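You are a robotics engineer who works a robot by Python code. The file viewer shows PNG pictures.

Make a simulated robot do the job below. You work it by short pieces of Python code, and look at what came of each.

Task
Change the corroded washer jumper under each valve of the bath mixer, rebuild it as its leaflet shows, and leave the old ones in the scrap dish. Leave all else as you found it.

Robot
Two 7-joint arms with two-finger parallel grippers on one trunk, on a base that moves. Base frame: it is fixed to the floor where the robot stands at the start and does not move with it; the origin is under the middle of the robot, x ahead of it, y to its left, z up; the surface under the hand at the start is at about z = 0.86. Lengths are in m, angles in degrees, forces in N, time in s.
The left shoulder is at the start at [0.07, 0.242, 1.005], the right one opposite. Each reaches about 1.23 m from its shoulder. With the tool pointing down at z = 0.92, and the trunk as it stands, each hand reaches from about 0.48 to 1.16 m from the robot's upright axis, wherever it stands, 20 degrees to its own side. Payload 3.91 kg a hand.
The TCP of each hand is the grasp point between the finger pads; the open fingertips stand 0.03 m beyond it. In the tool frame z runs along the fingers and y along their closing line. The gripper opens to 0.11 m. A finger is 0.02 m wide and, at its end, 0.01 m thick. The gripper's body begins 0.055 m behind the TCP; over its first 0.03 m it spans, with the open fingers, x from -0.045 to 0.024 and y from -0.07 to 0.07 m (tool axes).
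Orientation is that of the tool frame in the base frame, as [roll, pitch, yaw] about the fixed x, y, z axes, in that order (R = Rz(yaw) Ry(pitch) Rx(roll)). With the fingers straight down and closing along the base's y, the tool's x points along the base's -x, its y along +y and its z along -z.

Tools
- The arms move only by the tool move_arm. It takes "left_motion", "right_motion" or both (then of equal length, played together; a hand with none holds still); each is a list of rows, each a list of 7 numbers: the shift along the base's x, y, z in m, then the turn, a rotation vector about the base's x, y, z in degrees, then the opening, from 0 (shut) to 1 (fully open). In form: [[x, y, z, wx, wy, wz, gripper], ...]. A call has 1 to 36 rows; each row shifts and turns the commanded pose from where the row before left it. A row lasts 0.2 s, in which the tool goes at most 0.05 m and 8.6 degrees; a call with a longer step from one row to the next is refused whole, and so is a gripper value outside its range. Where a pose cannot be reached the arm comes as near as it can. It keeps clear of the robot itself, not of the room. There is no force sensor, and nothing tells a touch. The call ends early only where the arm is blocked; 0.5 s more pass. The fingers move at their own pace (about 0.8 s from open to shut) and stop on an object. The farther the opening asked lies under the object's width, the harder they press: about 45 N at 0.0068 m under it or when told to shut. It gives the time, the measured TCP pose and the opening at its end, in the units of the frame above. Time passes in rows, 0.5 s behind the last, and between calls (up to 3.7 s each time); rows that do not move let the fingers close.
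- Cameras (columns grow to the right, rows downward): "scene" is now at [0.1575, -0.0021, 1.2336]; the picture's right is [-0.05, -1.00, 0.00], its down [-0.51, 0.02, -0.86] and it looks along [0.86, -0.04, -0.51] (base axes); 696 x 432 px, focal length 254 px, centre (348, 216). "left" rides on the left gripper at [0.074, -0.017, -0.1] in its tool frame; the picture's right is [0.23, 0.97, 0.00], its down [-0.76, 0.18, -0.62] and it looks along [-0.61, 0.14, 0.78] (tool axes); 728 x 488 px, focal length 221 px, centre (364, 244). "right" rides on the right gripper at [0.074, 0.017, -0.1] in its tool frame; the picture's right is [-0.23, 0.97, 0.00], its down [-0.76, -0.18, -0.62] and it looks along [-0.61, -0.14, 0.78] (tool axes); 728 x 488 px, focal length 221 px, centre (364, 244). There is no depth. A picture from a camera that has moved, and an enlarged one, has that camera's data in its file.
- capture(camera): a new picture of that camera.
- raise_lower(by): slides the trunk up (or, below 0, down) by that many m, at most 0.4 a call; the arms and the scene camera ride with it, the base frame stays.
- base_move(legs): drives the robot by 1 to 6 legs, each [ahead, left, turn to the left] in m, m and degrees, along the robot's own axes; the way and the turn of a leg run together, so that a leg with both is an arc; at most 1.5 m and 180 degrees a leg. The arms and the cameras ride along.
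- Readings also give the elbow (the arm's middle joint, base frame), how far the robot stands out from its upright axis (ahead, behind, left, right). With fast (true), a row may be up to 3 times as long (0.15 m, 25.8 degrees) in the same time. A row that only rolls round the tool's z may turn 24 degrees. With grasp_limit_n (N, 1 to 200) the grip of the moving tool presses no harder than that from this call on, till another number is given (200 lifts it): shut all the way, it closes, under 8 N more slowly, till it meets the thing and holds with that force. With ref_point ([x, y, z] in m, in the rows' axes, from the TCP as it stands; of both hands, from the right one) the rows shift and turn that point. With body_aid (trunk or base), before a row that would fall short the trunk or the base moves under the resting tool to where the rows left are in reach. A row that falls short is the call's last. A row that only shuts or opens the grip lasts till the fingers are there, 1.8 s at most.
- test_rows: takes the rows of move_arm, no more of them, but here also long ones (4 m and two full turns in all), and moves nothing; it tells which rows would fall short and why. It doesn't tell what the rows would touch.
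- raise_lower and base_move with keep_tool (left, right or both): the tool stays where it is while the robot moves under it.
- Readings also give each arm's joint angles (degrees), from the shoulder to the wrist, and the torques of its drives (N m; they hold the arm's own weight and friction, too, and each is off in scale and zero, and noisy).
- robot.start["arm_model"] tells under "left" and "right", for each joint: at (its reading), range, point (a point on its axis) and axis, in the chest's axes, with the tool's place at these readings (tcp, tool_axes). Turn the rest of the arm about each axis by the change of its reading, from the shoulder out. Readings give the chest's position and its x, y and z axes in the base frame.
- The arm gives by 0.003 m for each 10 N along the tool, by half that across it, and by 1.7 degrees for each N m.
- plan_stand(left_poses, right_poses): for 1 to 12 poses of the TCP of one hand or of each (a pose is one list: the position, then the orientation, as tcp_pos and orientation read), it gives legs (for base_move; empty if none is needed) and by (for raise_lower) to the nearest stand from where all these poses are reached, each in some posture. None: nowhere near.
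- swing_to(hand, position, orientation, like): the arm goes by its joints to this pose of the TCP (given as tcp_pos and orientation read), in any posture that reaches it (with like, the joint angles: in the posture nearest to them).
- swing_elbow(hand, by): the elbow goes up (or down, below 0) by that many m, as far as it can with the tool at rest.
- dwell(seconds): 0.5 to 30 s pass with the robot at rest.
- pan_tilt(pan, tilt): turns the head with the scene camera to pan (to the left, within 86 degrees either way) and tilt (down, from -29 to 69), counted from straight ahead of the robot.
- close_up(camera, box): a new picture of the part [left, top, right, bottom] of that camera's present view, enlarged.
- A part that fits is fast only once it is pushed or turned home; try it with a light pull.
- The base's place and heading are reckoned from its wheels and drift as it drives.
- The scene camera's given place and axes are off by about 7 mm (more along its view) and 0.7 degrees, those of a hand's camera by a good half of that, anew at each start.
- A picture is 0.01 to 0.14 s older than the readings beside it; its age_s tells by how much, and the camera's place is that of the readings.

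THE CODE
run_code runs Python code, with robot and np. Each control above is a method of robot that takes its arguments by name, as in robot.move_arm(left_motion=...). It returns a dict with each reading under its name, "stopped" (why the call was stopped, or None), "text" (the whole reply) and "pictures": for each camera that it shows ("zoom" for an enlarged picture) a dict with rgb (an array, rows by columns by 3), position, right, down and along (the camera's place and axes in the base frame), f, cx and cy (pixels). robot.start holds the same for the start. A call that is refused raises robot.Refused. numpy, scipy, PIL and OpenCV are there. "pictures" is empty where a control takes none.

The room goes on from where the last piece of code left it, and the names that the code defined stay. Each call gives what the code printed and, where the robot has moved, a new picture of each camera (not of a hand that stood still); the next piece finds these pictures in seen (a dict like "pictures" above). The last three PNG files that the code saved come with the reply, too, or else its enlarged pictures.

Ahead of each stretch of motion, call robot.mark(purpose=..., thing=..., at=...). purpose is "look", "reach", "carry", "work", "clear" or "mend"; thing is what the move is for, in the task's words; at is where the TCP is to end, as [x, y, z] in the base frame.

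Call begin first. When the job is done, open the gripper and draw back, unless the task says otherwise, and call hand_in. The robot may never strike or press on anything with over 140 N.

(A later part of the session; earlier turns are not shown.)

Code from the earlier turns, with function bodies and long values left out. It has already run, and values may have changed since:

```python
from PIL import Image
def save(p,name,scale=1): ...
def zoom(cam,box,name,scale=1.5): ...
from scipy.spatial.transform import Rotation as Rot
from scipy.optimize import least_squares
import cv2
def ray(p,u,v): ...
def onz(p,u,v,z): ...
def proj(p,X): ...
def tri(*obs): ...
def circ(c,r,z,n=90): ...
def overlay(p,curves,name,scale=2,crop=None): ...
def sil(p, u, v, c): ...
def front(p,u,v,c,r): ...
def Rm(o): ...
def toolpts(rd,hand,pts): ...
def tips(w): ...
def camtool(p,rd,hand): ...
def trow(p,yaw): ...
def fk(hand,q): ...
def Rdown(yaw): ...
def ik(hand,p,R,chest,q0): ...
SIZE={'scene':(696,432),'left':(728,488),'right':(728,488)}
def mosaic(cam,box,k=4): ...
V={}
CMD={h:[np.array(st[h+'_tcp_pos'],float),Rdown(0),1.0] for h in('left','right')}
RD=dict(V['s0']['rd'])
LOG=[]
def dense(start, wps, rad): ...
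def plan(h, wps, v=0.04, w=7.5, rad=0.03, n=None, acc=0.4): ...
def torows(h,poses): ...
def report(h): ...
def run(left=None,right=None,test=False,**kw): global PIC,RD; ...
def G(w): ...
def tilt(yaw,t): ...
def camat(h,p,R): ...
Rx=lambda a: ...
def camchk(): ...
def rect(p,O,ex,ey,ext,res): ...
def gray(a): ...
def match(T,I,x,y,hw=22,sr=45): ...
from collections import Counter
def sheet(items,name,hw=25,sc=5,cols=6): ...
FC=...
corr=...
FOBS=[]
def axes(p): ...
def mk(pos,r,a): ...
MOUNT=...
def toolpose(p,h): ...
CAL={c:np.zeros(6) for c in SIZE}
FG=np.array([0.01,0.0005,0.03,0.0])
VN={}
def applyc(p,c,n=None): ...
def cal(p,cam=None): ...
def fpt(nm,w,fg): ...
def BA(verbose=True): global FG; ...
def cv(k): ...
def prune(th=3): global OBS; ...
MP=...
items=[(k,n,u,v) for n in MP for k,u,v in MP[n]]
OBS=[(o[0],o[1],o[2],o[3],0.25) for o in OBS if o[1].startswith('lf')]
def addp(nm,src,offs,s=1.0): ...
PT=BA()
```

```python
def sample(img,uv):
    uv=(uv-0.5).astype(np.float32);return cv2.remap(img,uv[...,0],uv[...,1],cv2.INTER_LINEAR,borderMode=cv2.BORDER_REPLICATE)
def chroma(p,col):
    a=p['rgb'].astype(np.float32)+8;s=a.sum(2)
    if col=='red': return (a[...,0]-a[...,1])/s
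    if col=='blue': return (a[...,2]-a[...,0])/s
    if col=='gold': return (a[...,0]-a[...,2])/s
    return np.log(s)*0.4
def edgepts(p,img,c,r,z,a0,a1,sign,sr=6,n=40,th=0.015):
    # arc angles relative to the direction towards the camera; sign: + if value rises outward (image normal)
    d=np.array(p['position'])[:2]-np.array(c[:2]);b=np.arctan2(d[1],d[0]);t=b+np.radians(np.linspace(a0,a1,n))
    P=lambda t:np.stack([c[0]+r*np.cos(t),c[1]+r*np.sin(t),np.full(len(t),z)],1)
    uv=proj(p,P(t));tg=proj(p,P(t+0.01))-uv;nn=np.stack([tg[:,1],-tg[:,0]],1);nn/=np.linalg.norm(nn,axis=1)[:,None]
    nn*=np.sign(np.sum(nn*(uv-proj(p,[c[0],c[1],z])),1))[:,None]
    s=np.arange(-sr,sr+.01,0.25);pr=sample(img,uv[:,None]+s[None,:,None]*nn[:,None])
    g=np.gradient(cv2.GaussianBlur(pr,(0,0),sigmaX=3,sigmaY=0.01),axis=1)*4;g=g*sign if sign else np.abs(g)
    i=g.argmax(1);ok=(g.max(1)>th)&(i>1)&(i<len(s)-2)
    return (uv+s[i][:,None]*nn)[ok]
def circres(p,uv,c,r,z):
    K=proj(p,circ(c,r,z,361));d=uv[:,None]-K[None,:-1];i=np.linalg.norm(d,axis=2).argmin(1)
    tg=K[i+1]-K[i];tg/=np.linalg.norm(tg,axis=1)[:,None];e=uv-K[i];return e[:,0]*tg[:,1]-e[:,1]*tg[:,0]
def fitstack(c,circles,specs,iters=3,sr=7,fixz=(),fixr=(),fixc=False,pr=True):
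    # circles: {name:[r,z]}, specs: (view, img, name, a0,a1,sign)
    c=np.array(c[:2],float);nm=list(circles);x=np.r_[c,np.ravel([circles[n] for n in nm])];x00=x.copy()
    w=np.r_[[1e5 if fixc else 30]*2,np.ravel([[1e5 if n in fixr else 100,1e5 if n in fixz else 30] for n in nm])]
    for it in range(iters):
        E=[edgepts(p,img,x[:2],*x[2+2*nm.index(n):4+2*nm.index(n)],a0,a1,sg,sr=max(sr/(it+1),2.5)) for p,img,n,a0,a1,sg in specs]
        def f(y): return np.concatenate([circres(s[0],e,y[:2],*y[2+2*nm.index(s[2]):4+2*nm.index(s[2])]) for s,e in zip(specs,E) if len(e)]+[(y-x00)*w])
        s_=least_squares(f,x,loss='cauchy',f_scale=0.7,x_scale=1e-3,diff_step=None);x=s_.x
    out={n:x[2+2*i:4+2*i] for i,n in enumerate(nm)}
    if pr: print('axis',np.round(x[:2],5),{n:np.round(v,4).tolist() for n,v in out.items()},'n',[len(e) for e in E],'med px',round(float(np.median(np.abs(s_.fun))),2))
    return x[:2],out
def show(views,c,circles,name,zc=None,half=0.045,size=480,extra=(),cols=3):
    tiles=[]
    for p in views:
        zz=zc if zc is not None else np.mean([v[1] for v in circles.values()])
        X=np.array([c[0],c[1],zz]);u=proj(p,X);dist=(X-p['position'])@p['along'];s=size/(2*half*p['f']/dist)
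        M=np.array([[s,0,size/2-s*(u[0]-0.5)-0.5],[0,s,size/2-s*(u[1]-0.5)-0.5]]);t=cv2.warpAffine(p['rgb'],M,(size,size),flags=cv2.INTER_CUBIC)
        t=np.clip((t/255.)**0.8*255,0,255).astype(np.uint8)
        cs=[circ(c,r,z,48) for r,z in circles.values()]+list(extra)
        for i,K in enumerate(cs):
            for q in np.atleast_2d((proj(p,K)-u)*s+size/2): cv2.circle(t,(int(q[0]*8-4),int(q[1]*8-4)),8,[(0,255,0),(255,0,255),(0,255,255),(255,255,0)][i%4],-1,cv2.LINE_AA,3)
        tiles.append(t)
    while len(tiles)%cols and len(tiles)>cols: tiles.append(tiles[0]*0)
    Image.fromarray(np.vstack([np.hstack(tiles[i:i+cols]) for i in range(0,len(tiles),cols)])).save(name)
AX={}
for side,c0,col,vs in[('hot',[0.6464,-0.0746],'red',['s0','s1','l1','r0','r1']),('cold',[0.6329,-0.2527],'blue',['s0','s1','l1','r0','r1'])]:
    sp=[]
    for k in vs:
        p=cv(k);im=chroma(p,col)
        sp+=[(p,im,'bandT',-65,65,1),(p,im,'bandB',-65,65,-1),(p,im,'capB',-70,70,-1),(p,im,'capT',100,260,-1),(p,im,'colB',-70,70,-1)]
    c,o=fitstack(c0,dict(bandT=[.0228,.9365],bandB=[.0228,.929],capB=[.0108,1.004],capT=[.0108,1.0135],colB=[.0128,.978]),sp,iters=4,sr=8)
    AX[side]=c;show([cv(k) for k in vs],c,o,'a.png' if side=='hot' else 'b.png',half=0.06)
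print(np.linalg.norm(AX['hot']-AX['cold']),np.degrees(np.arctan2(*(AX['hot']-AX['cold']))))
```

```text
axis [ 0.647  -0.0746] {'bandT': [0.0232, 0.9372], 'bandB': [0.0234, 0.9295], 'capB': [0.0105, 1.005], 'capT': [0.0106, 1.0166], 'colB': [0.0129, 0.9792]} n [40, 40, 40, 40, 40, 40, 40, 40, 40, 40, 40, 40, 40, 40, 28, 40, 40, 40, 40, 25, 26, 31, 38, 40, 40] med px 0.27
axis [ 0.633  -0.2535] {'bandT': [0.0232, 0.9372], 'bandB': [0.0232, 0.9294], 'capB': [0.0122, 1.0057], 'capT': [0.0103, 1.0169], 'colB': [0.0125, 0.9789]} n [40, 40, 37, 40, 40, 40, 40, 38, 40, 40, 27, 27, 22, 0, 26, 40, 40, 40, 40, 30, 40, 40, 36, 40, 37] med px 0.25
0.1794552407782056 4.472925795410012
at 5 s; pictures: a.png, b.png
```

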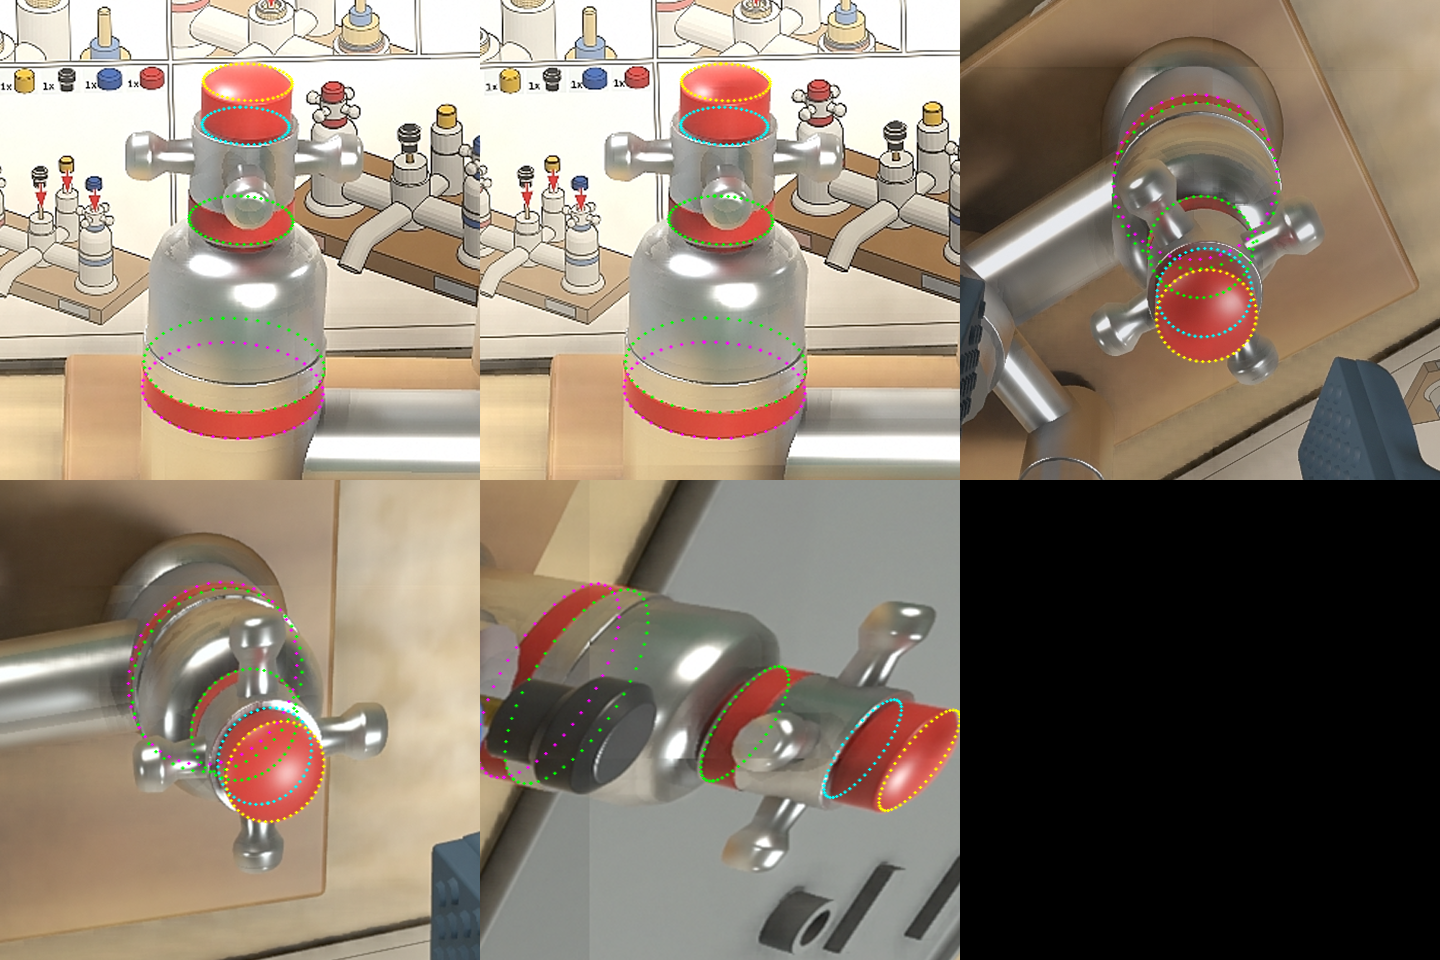

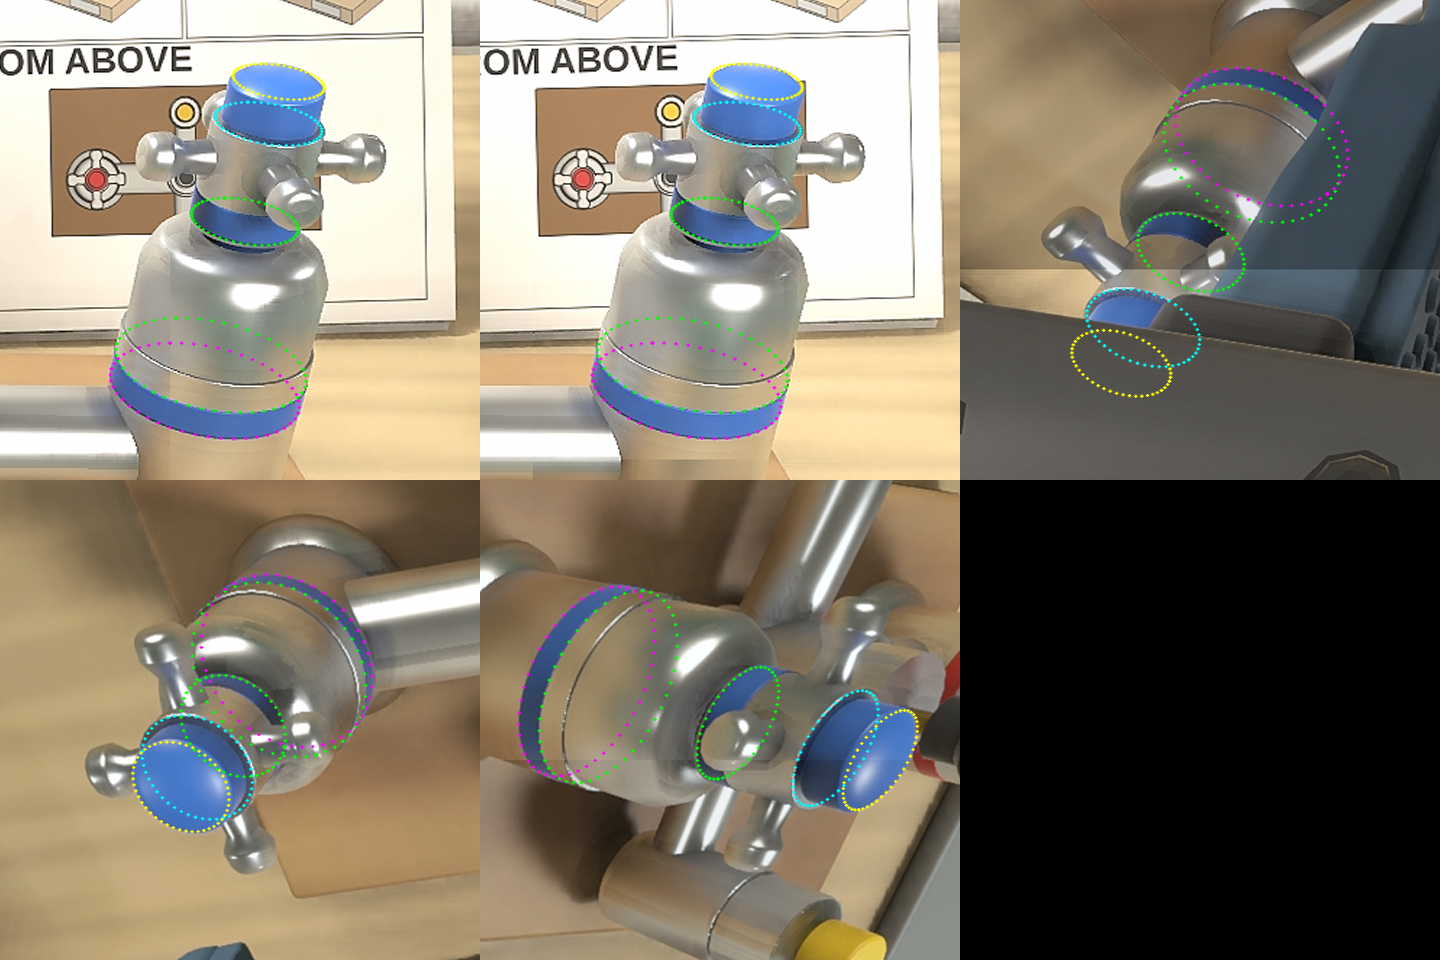

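```python
for a,b in [((577,522),(641,305)),((710,557),(692,347)),((549,650),(591,364)),((668,672),(641,404))]:
    X,e=tri((cv('l1'),a[0]/.9,a[1]/.9),(cv('r0'),b[0]/.6,b[1]/.6));d=X[:2]-AX['hot'];print(X,e,np.linalg.norm(d),np.degrees(np.arctan2(d[1],d[0])))
def cross(c,ang,z,r0=0.012,r1=0.0295):
    return np.array([[c[0]+r*np.cos(np.radians(ang+90*i)),c[1]+r*np.sin(np.radians(ang+90*i)),z] for i in range(4) for r in np.linspace(r0,r1,8)])
show([cv(k) for k in('s1','l1','r0')],AX['hot'],dict(hubT=[.0125,1.005],domeB=[.0225,.9455]),'a.png',zc=0.99,half=0.045,extra=[cross(AX['hot'],-4.5,0.9965)])
show([cv(k) for k in('s1','r1','r0')],AX['cold'],dict(hubT=[.0125,1.005],domeB=[.0225,.9455]),'b.png',zc=0.99,half=0.045,extra=[cross(AX['cold'],-4.5,0.9965)])
```

```text
[ 0.6239 -0.0727  0.9956] [0.001, 0.001] 0.02320249876708692 175.21323402725938
[ 0.6489 -0.0503  0.9974] [0.0002, 0.0002] 0.02441319795217485 85.60236792382673
[ 0.6456 -0.0991  0.9972] [0.0003, 0.0003] 0.024509166135710983 -93.32899677821152
[ 0.6714 -0.0766  0.996 ] [0.0002, 0.0002] 0.02445018101202413 -4.618587971614043
at 5 s; pictures: a.png, b.png
```

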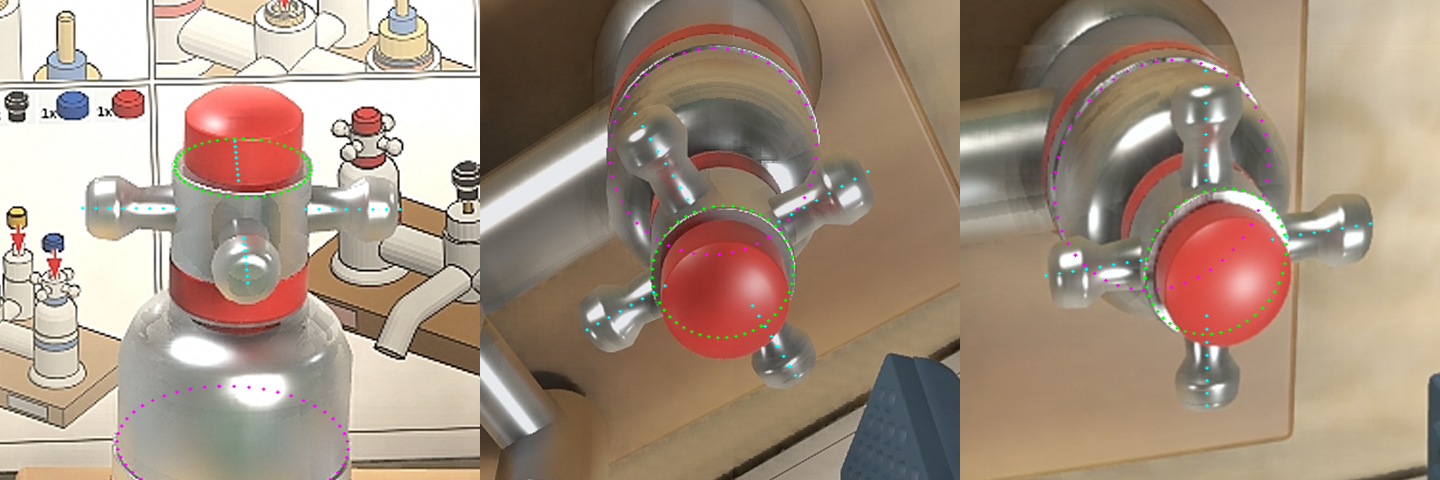

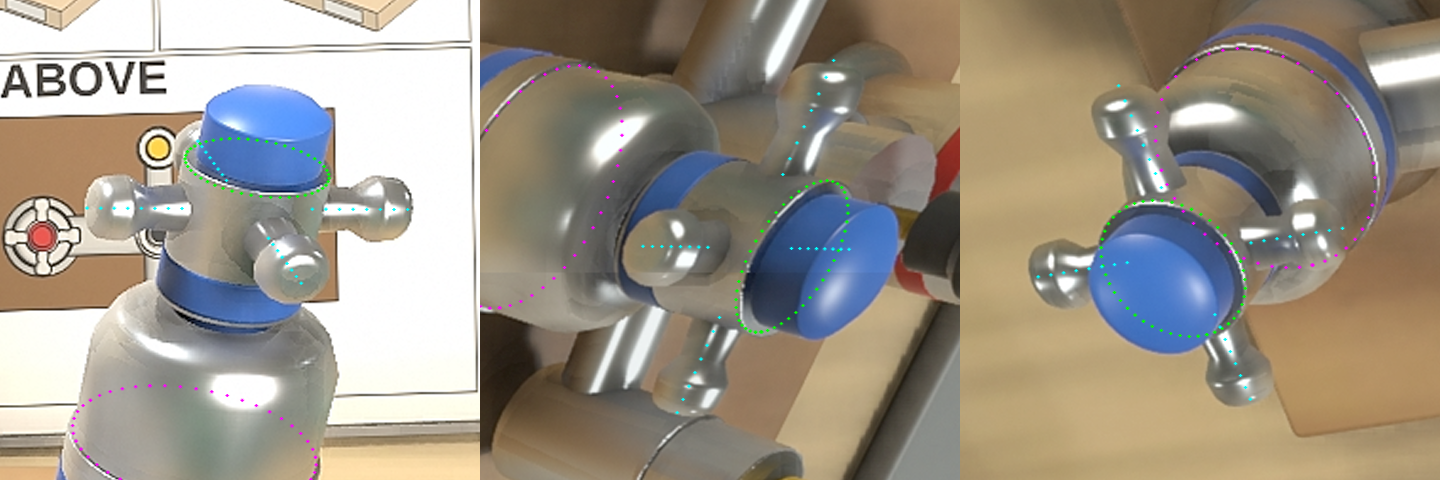

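```python
YAW=-49.5
OFFS={'left':[],'right':[]}
def now(h):
    p=robot.capture(camera=h)['pictures'][h];return toolpose(p,h)
def learn(h,pose=None):
    t,R=pose or now(h);e=t-CMD[h][0];er=Rot.from_matrix(R@CMD[h][1].T).as_rotvec()
    OFFS[h].append((t,e,er,R));print(h,'at',np.round(t,4),'off mm',np.round(e*1e3,2),'deg',np.round(np.degrees(er),2));return t,R
def off(h,p):
    S=OFFS[h];P=np.array([s[0] for s in S]);E=np.array([np.r_[s[1],s[2]] for s in S])
    w=1/(np.sum((P-p)**2,1)+0.02**2)**2*(0.85**np.arange(len(S))[::-1]+0.05);e=w@E/w.sum();return e[:3],e[3:]
def W(h,p,R,g,v=None):
    e,er=off(h,np.array(p));o=(np.array(p)-e,Rot.from_rotvec(-er).as_matrix()@R,g);return o+((v,) if v else ())
def P3(c,z): return np.array([c[0],c[1],z])
learn('left',toolpose(V['l1'],'left'));learn('right',toolpose(V['r1'],'right'))
RY=Rdown(YAW)
robot.mark(purpose='reach',thing='hot valve handle',at=P3(AX['hot'],1.017).tolist())
run(left=plan('left',[W('left',P3(AX['hot'],1.06),RY,G(.055)),W('left',P3(AX['hot'],1.017),RY,G(.055),0.015)],v=0.025,rad=0.02));
```

```text
left at [ 0.6303 -0.0764  1.0934] off mm [-3.75 -2.44  3.45] deg [0.17 0.11 0.22]
right at [ 0.6416 -0.5007  1.1015] off mm [ 1.6  -0.73  1.49] deg [ 0.02 -0.   -0.28]
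left tcp [ 0.6478 -0.0719  1.0166] err mm [-2.9  0.3  3. ] rot err [-0.2  -0.07  0.32] w 0.0546 elbow [0.5607, 0.4269, 1.1542] tq [43.05, 0.92, 16.03, -5.65, 0.42, -0.08, -0.02]
t 6.1 rows 6 chest [0.0081, -0.0038, 1.0045]
at 6 s; pictures: scene, left
```

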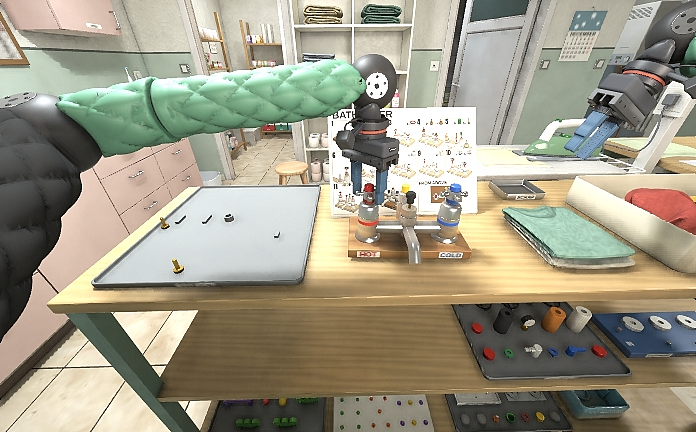

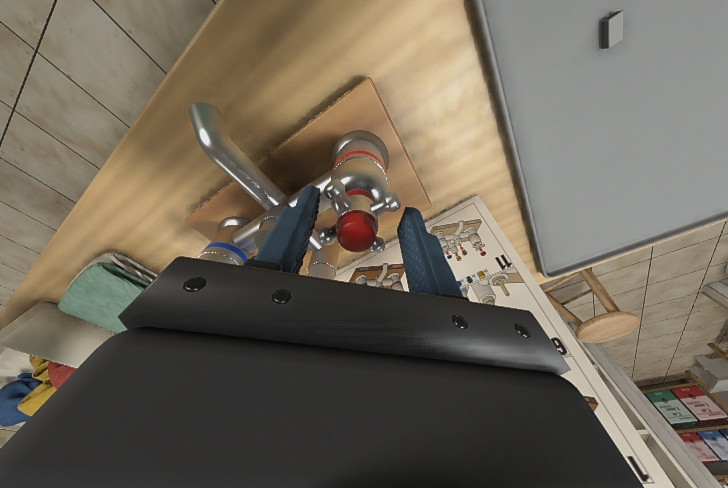

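```python
def snap(cam,X,half=0.05,k=None):
    # enlarged, calibrated picture round the point X
    if cam not in LASTP or LASTP[cam][0]!=len(LOG) or LASTP[cam][2]!=id(seen):
        LASTP[cam]=(len(LOG),robot.capture(camera=cam)['pictures'][cam],id(seen))
    p=cal(LASTP[cam][1],cam);u=proj(p,X);d=(np.array(X)-p['position'])@p['along'];W_,H_=SIZE[cam]
    hh=max(half*p['f']/d,H_/12);hh=min(hh,H_/2);hw=hh*W_/H_
    x0=np.clip(u[0]-hw,0,W_-2*hw);y0=np.clip(u[1]-hh,0,H_-2*hh)
    z=robot.close_up(camera=cam,box=[int(x0),int(y0),int(x0+2*hw),int(y0+2*hh)])['pictures']['zoom']
    z=dict(z);z['rgb']=np.asarray(z['rgb']).astype(np.uint8);z['cam']=cam;q=cal(z);q['raw']={a:b for a,b in z.items() if a!='rgb'};return q
LASTP={}
def snap3(X,half=0.045): return [snap('scene',X,half),snap('left',X,half),snap('right',X,half)]
def fingers(t,R,w): return np.array([t+R@np.array([sx*0.0097,sy*(w/2+0.0009),z]) for sx in(-1,1) for sy in(-1,1) for z in(0.0297,0.02,0.01)])
t,R=learn('left')
vs=snap3(P3(AX['hot'],0.99))
show(vs,AX['hot'],dict(hubT=[.0125,1.005],bandT=[.0232,.9372],capT=[.0106,1.0166]),'a.png',zc=0.99,half=0.05,size=500,extra=[fingers(t,R,RD['left_grip_width'])])
print('axis in tool',R.T@(P3(AX['hot'],0.9965)-t))
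```

```text
left at [ 0.6486 -0.0721  1.0172] off mm [-2.17  0.06  3.65] deg [ 0.19 -0.18  0.44]
axis in tool [-0.0008 -0.0029  0.0207]
at 6 s; pictures: a.png
```

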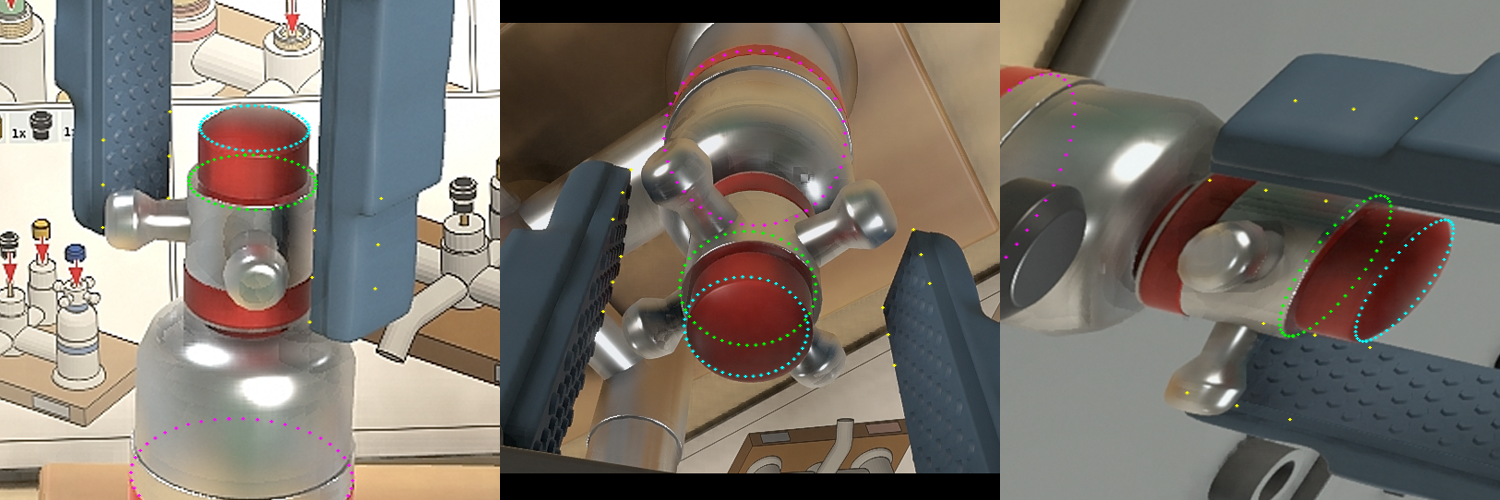

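```python
def locate(p,specs,sr=12,iters=4,prior=0.001,pr=True):
    # specs: (img,c,r,z,a0,a1,sign); solves the camera's shift (true minus given)
    d=np.zeros(3)
    def sh(d): q=dict(p);q['position']=p['position']+d;return q
    for it in range(iters):
        E=[edgepts(sh(d),img,c,r,z,a0,a1,sg,sr=max(sr/(it+1),3)) for img,c,r,z,a0,a1,sg in specs]
        f=lambda d:np.concatenate([circres(sh(d),e,*s[1:4]) for s,e in zip(specs,E) if len(e)]+[d/prior*1.5])
        s_=least_squares(f,d,loss='cauchy',f_scale=1.0,x_scale=1e-3);d=s_.x
    if pr: print('shift mm',np.round(d*1e3,2),[len(e) for e in E],'med px',round(float(np.median(np.abs(s_.fun))),2))
    return d,sh(d)
COL={'hot':'red','cold':'blue'}
def vspec(p,side,cap=True):
    im=chroma(p,COL[side]);c=AX[side]
    s=[(im,c,.0232,.9372,-65,65,1),(im,c,.0232,.9294,-65,65,-1)]
    if cap: s+=[(im,c,.0106,1.0166,100,260,-1),(im,c,.0127,.979,-40,40,-1),(im,c,.0105,1.005,-70,70,-1)]
    return s
out=[]
for p in vs:
    d,q=locate(p,vspec(p,'hot'),sr=14);out.append((d,q))
t2=t+out[1][0];print('hand',t2,'axis in tool',R.T@(P3(AX['hot'],0.9965)-t2),'off',(t2-CMD['left'][0])*1e3)
show([o[1] for o in out],AX['hot'],dict(hubT=[.0125,1.005],bandT=[.0232,.9372],capT=[.0106,1.0166],col=[.0127,.979]),'a.png',zc=0.99,half=0.05,size=500,extra=[fingers(t2,R,RD['left_grip_width'])])
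print(RD['left_tcp_pos'],RD['left_orientation'],RD['right_tcp_pos'],now('right')[0])
```

```text
shift mm [-0.16 -0.01  0.25] [40, 40, 40, 40, 40] med px 0.26
shift mm [-0.95 -0.19 -0.9 ] [40, 40, 40, 40, 26] med px 0.71
shift mm [ 0.19  0.22 -0.32] [26, 30, 40, 40, 40] med px 0.4
hand [ 0.6476 -0.0723  1.0163] axis in tool [-0.0013 -0.0021  0.0198] off [-3.1203 -0.1332  2.7525]
[0.6478, -0.0719, 1.0166] [-179.9, 0.4, 130.6] [0.6418, -0.5025, 1.1025] [ 0.6418 -0.5008  1.1013]
at 6 s; pictures: a.png
```

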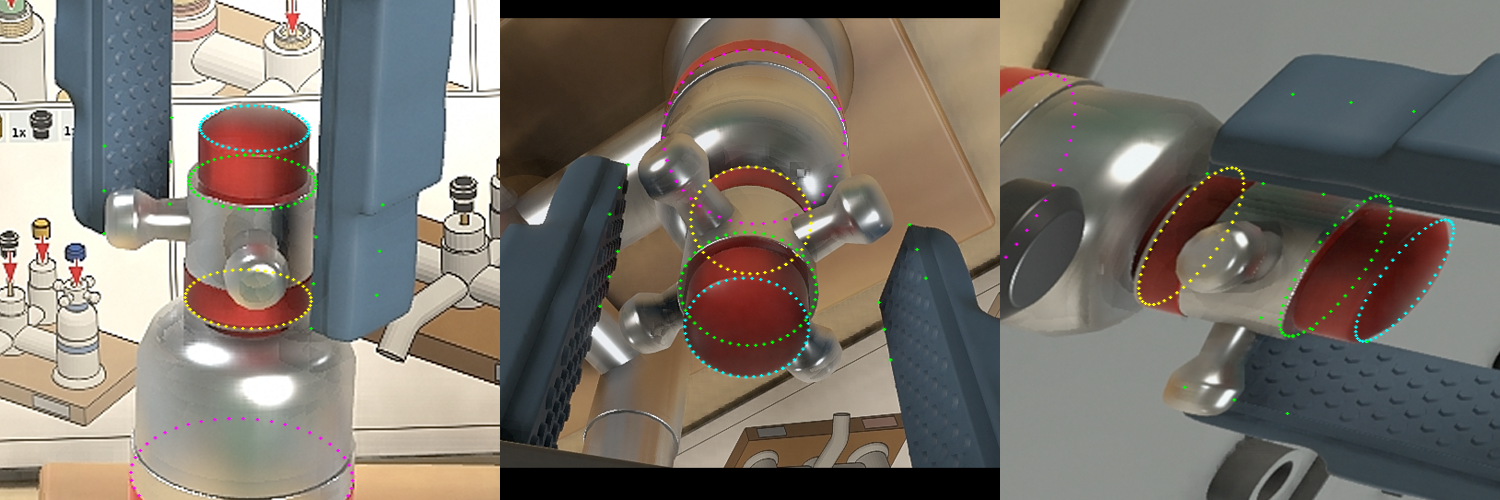

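```python
def fbox(t,R,w):
    o=[]
    for sy in(-1,1):
        for sx in(-1,1):
            o+=[[sx*0.0097,sy*(w/2+0.0009),z] for z in np.linspace(-0.02,0.0297,14)]
        o+=[[x,sy*(w/2+0.0009),0.0297] for x in np.linspace(-.0097,.0097,8)]
    return t+np.array(o)@R.T
show([out[0][1],out[2][1]],AX['hot'],{},'a.png',zc=1.005,half=0.05,size=760,extra=[fbox(t2,R,RD['left_grip_width'])])
t1,R1=toolpose(V['l1'],'left')
show([cv('s1'),cv('r1')],t1,{},'b.png',zc=1.08,half=0.05,size=760,extra=[fbox(t1,R1,RD['left_grip_width'])])
```

```text
at 6 s; pictures: a.png, b.png
```

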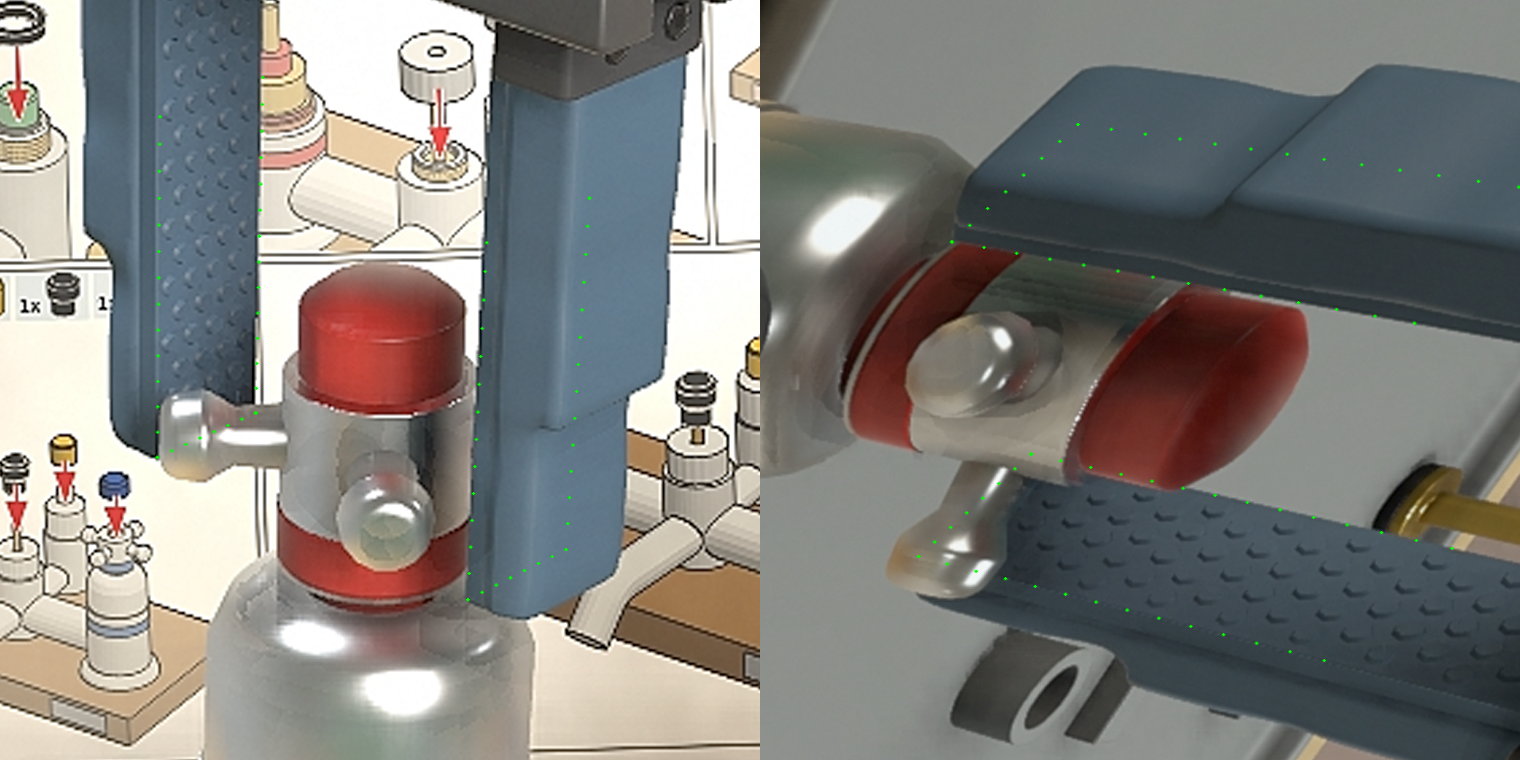

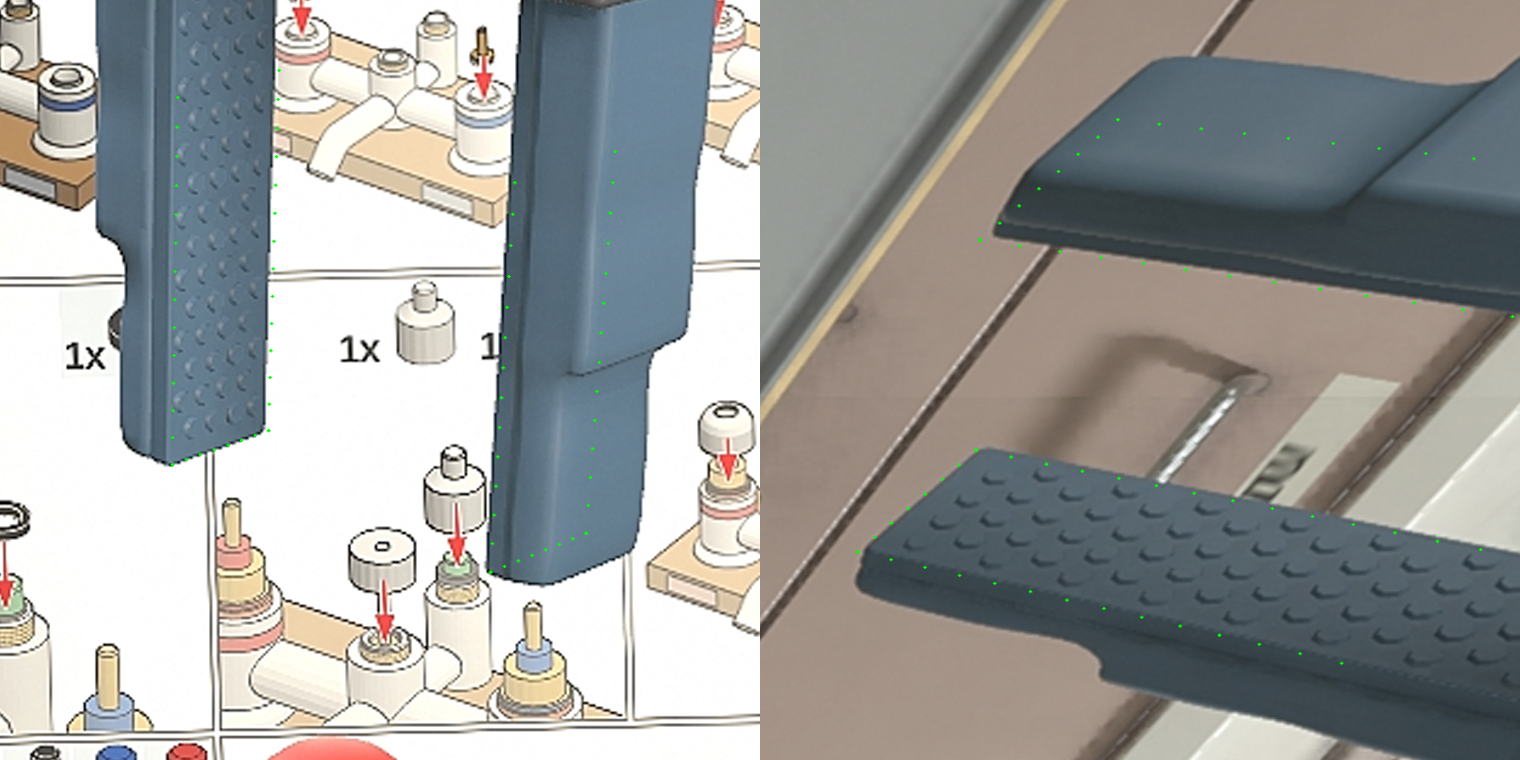

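```python
OFFS['left'][-1]=(t2,t2-CMD['left'][0],OFFS['left'][-1][2],R)
def rel(h,d,g=None,dyaw=0,n=1):
    p,R,g0=CMD[h];g=g0 if g is None else g
    return [(p+np.array(d)*(i+1)/n,Rot.from_euler('z',dyaw*(i+1)/n,degrees=True).as_matrix()@R,g) for i in range(n)]
def then(ps,d,g=None,n=1,dyaw=0):
    p,R,g0=ps[-1];g=g0 if g is None else g
    return ps+[(p+np.array(d)*(i+1)/n,Rot.from_euler('z',dyaw*(i+1)/n,degrees=True).as_matrix()@R,g) for i in range(n)]
ps=rel('left',P3(AX['hot'],1.0165)-t2,G(.048))
ps=then(ps,[0,0,0],0.0)
run(left=ps);
```

```text
left tcp [ 0.6477 -0.0749  1.0141] err mm [-2.4 -0.4  0.4] rot err [0.1  0.19 0.02] w 0.03 elbow [0.5617, 0.4211, 1.1536] tq [43.3, 0.97, 16.65, -7.06, -0.09, 0.31, -0.03]
t 7.0 rows 2 chest [0.0078, -0.0036, 1.0045]
at 7 s; pictures: scene, left
```

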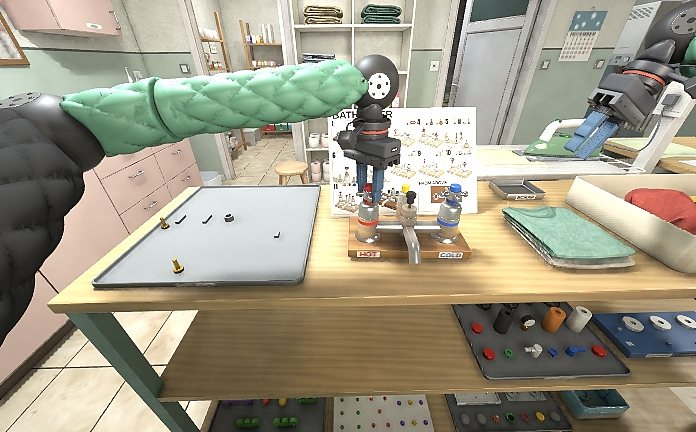

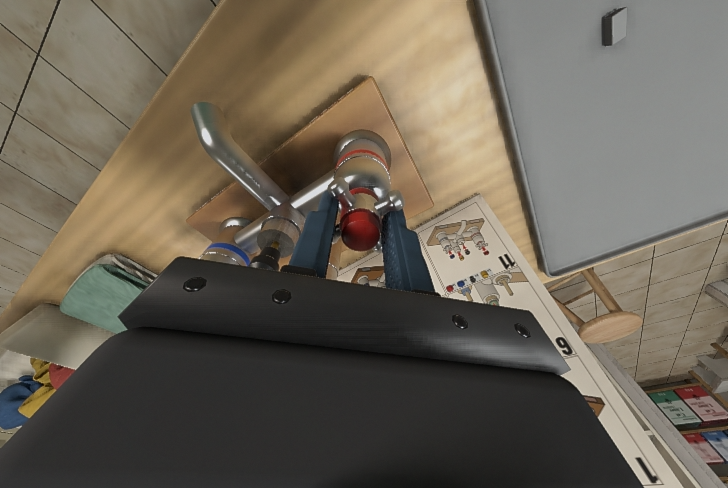

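```python
def pose_rd(h): return np.array(RD[h+'_tcp_pos']),Rm(RD[h+'_orientation'])
def lookv(side,zc=0.99,half=0.05,circles=None,cap=True,name='a.png',extra=()):
    global vs
    vs=snap3(P3(AX[side],zc),half);out=[locate(p,vspec(p,side,cap),sr=14) for p in vs];vs=[o[1] for o in out]
    t,R=now('left');t=t+out[1][0];print('hand',np.round(t,4),'read',RD['left_tcp_pos'],'axis in tool',np.round(R.T@(P3(AX[side],t[2]-0.025)-t),4),'off',np.round((t-CMD['left'][0])*1e3,2))
    show(vs,AX[side],circles if circles is not None else dict(bandT=[.0232,.9372]),name,zc=zc,half=half,size=510,extra=extra);return t,R
t,R=lookv('hot')
REF={('hot','handle'):dict(t=t,R=R,cmd=list(CMD['left']),vs=vs,w=RD['left_grip_width'])}
```

```text
shift mm [ 0.28  0.04 -0.15] [40, 40, 28, 40, 30] med px 0.24
shift mm [-1.78 -0.14  0.47] [40, 40, 40, 40, 26] med px 0.53
shift mm [ 0.05  0.9  -0.58] [26, 30, 24, 40, 25] med px 0.27
hand [ 0.6474 -0.0749  1.0158] read [0.6477, -0.0749, 1.0141] axis in tool [ 0.0004 -0.0001  0.025 ] off [-2.73 -0.36  2.04]
at 7 s; pictures: a.png
```

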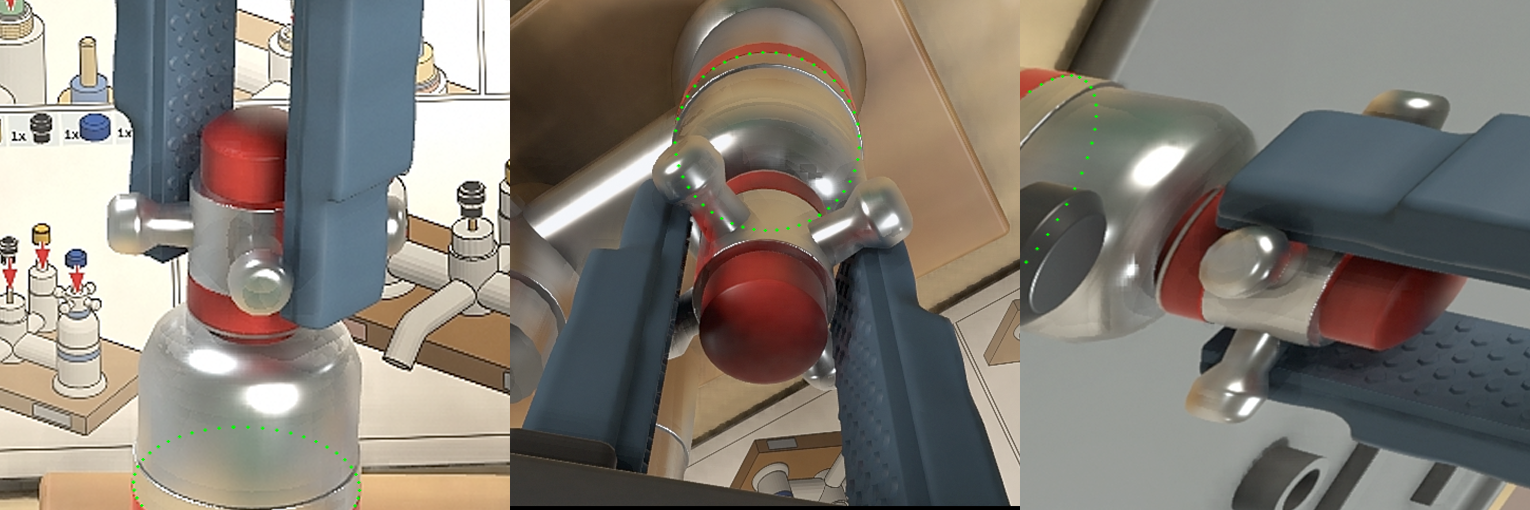

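```python
robot.mark(purpose='work',thing='hot valve handle',at=P3(AX['hot'],1.024).tolist())
run(left=rel('left',[0,0,0.008],n=4));
```

```text
left tcp [ 0.6486 -0.0747  1.0224] err mm [-1.5 -0.2  0.7] rot err [0.03 0.13 0.02] w 0.03 elbow [0.5602, 0.4196, 1.1542] tq [44.16, 0.81, 16.87, -7.02, 0.42, -0.17, 0.17]
t 8.2 rows 4 chest [0.0081, -0.0039, 1.0046]
at 8 s; pictures: scene, left
```

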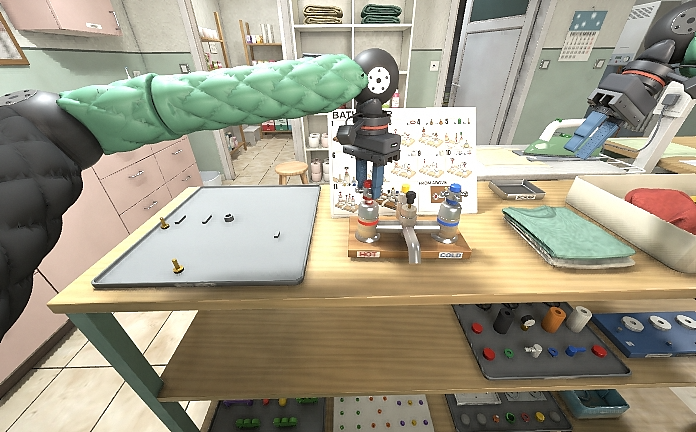

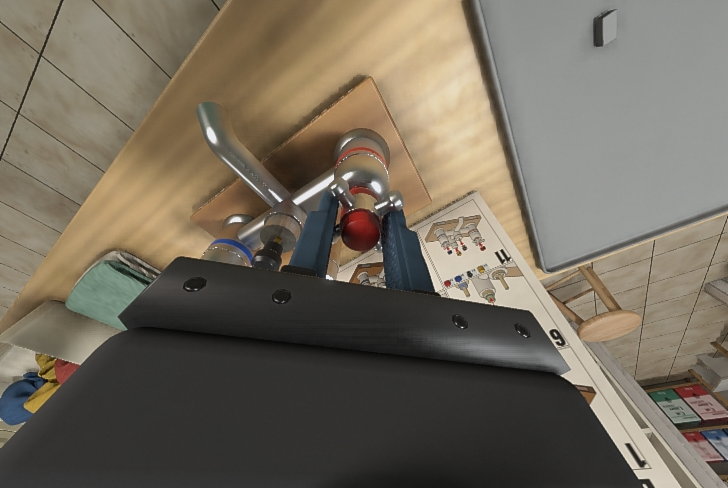

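```python
t,R=lookv('hot',cap=False,circles=dict(bandT=[.0232,.9372],capT=[.0106,1.0166],col=[.0127,.979]))
```

```text
shift mm [ 0.09 -0.   -0.04] [40, 40] med px 0.24
shift mm [-0.91 -0.6  -2.69] [40, 40] med px 0.29
shift mm [-0.19 -0.03 -0.03] [26, 31] med px 0.23
hand [ 0.6478 -0.0748  1.0211] read [0.6486, -0.0747, 1.0224] axis in tool [ 0.0006 -0.0006  0.025 ] off [-2.36 -0.29 -0.67]
at 8 s; pictures: a.png
```

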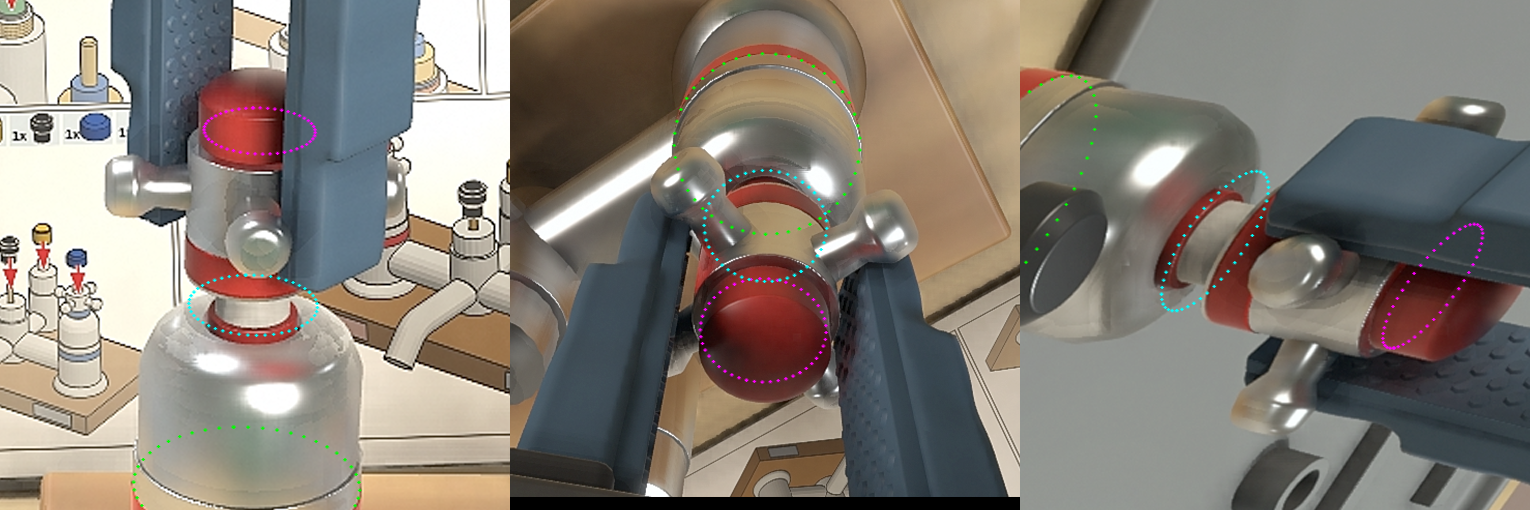

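```python
p=cv('s0');print(sil(p,664/.4-2.3,468/.4+16.3,PT['bNL']),sil(p,664/.4+17.5,468/.4+16.5,PT['bNR']))
# jumper profile
J=PT['J1']
show([cv('s0'),cv('l0'),cv('r1')],J,dict(a=[.0035,.8955],d=[.0095,.872],e=[.0095,.8685],f=[.009,.865]),'a.png',zc=0.88,half=0.025,size=510)
```

```text
(0.0001, 0.8656) (0.0009, 0.8657)
at 8 s; pictures: a.png
```

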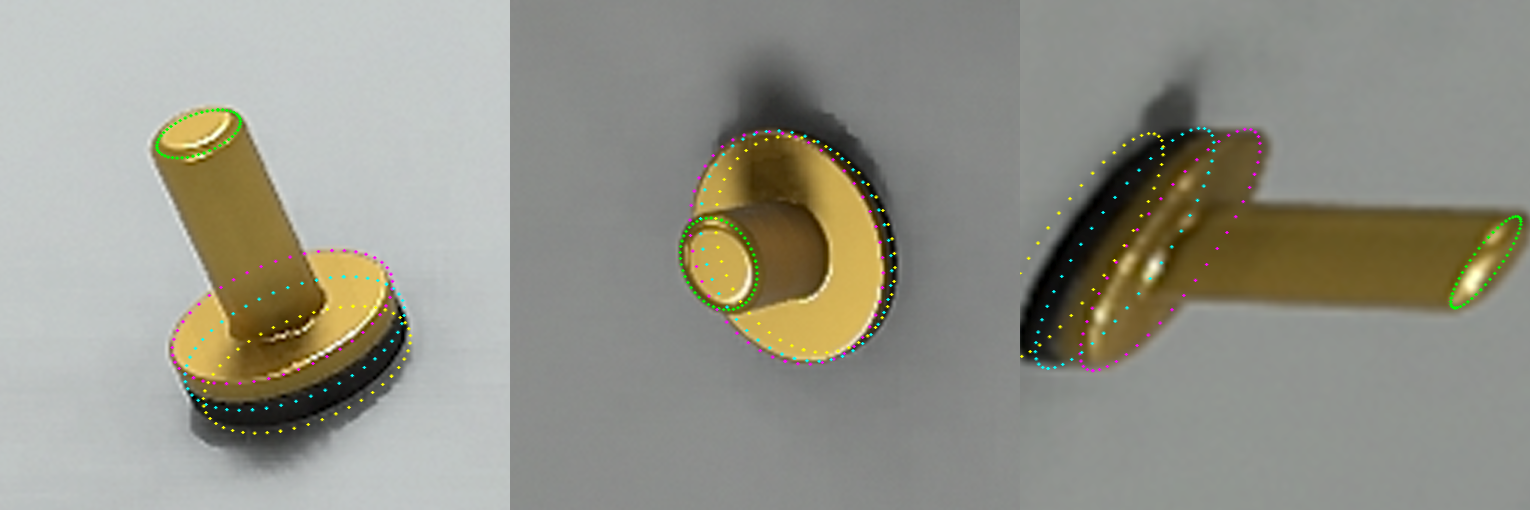

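```python
ZT=0.8658
SPOT={('hot','handle'):np.array([0.595,0.25]),('cold','handle'):np.array([0.675,0.26]),('hot','dome'):np.array([0.595,0.18]),('cold','dome'):np.array([0.665,0.195]),('hot','head'):np.array([0.595,0.11]),('cold','head'):np.array([0.66,0.11])}
OFFS['left'].append((t,np.array([-0.0024,-0.0003,0.0018]),np.radians([0.05,0.05,0.1]),R))
s=SPOT['hot','handle'];c=CMD['left'][0]
robot.mark(purpose='carry',thing='hot valve handle',at=P3(s,0.904).tolist())
ps=plan('left',[(c+[0,0,0.06],CMD['left'][1],0,0.02),W('left',P3(s,1.0),RY,0),W('left',P3(s,0.914),RY,0,0.025)],rad=[0.025,0.05])
run(left=ps);
```

```text
left tcp [0.5959 0.2525 0.9127] err mm [-2.1  1.8  1.2] rot err [ 0.13 -0.02 -0.05] w 0.03 elbow [0.3622, 0.6976, 1.053] tq [32.28, -3.02, 15.17, -4.15, 0.43, -0.05, 0.1]
t 11.8 rows 16 chest [0.0074, -0.001, 1.0036]
at 12 s; pictures: scene, left
```

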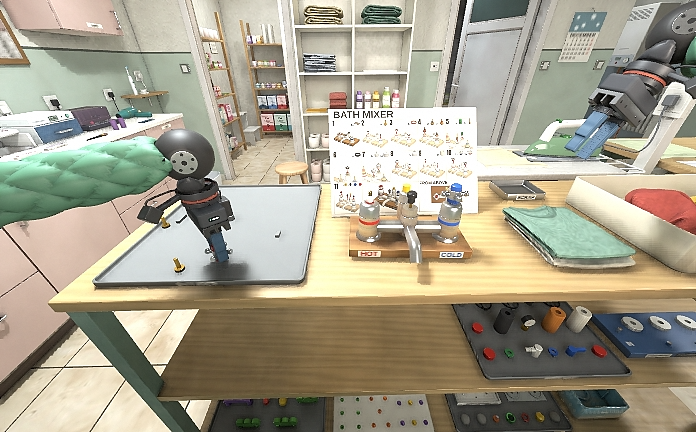

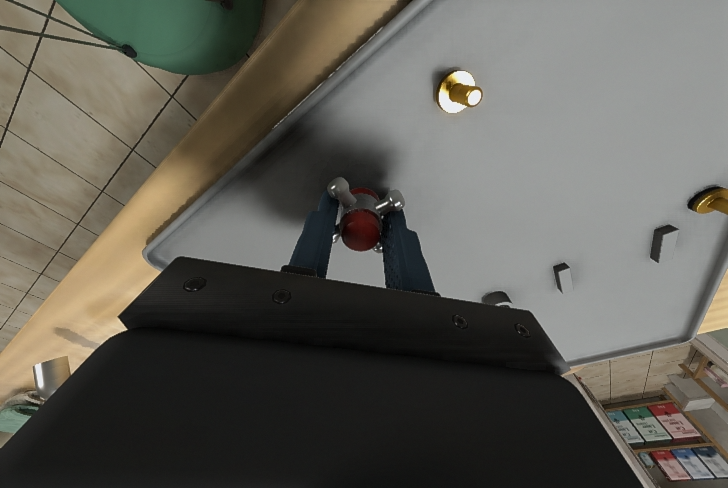

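```python
def both(h):
    t,R=now(h);t1,R1=pose_rd(h);return (t+t1)/2,R
t,R=learn('left',both('left'))
a=snap('scene',P3(s,0.89),0.04);b=snap('left',P3(s,0.89),0.04)
show([a,b],t,dict(col=[.0127,t[2]-0.0368],floor=[.0127,ZT]),'a.png',zc=0.89,half=0.04,size=600)
vs=[snap('scene',P3(AX['hot'],0.97),0.04),snap('right',P3(AX['hot'],0.97),0.04)]
show(vs,AX['hot'],dict(sl=[.007,.992],col=[.009,.977],dB=[.0225,.9455],sp=[.004,1.0]),'b.png',zc=0.975,half=0.04,size=750)
```

```text
left at [0.5959 0.2523 0.9128] off mm [-2.08  1.57  1.29] deg [ 0.2  -0.13  0.11]
at 12 s; pictures: a.png, b.png
```

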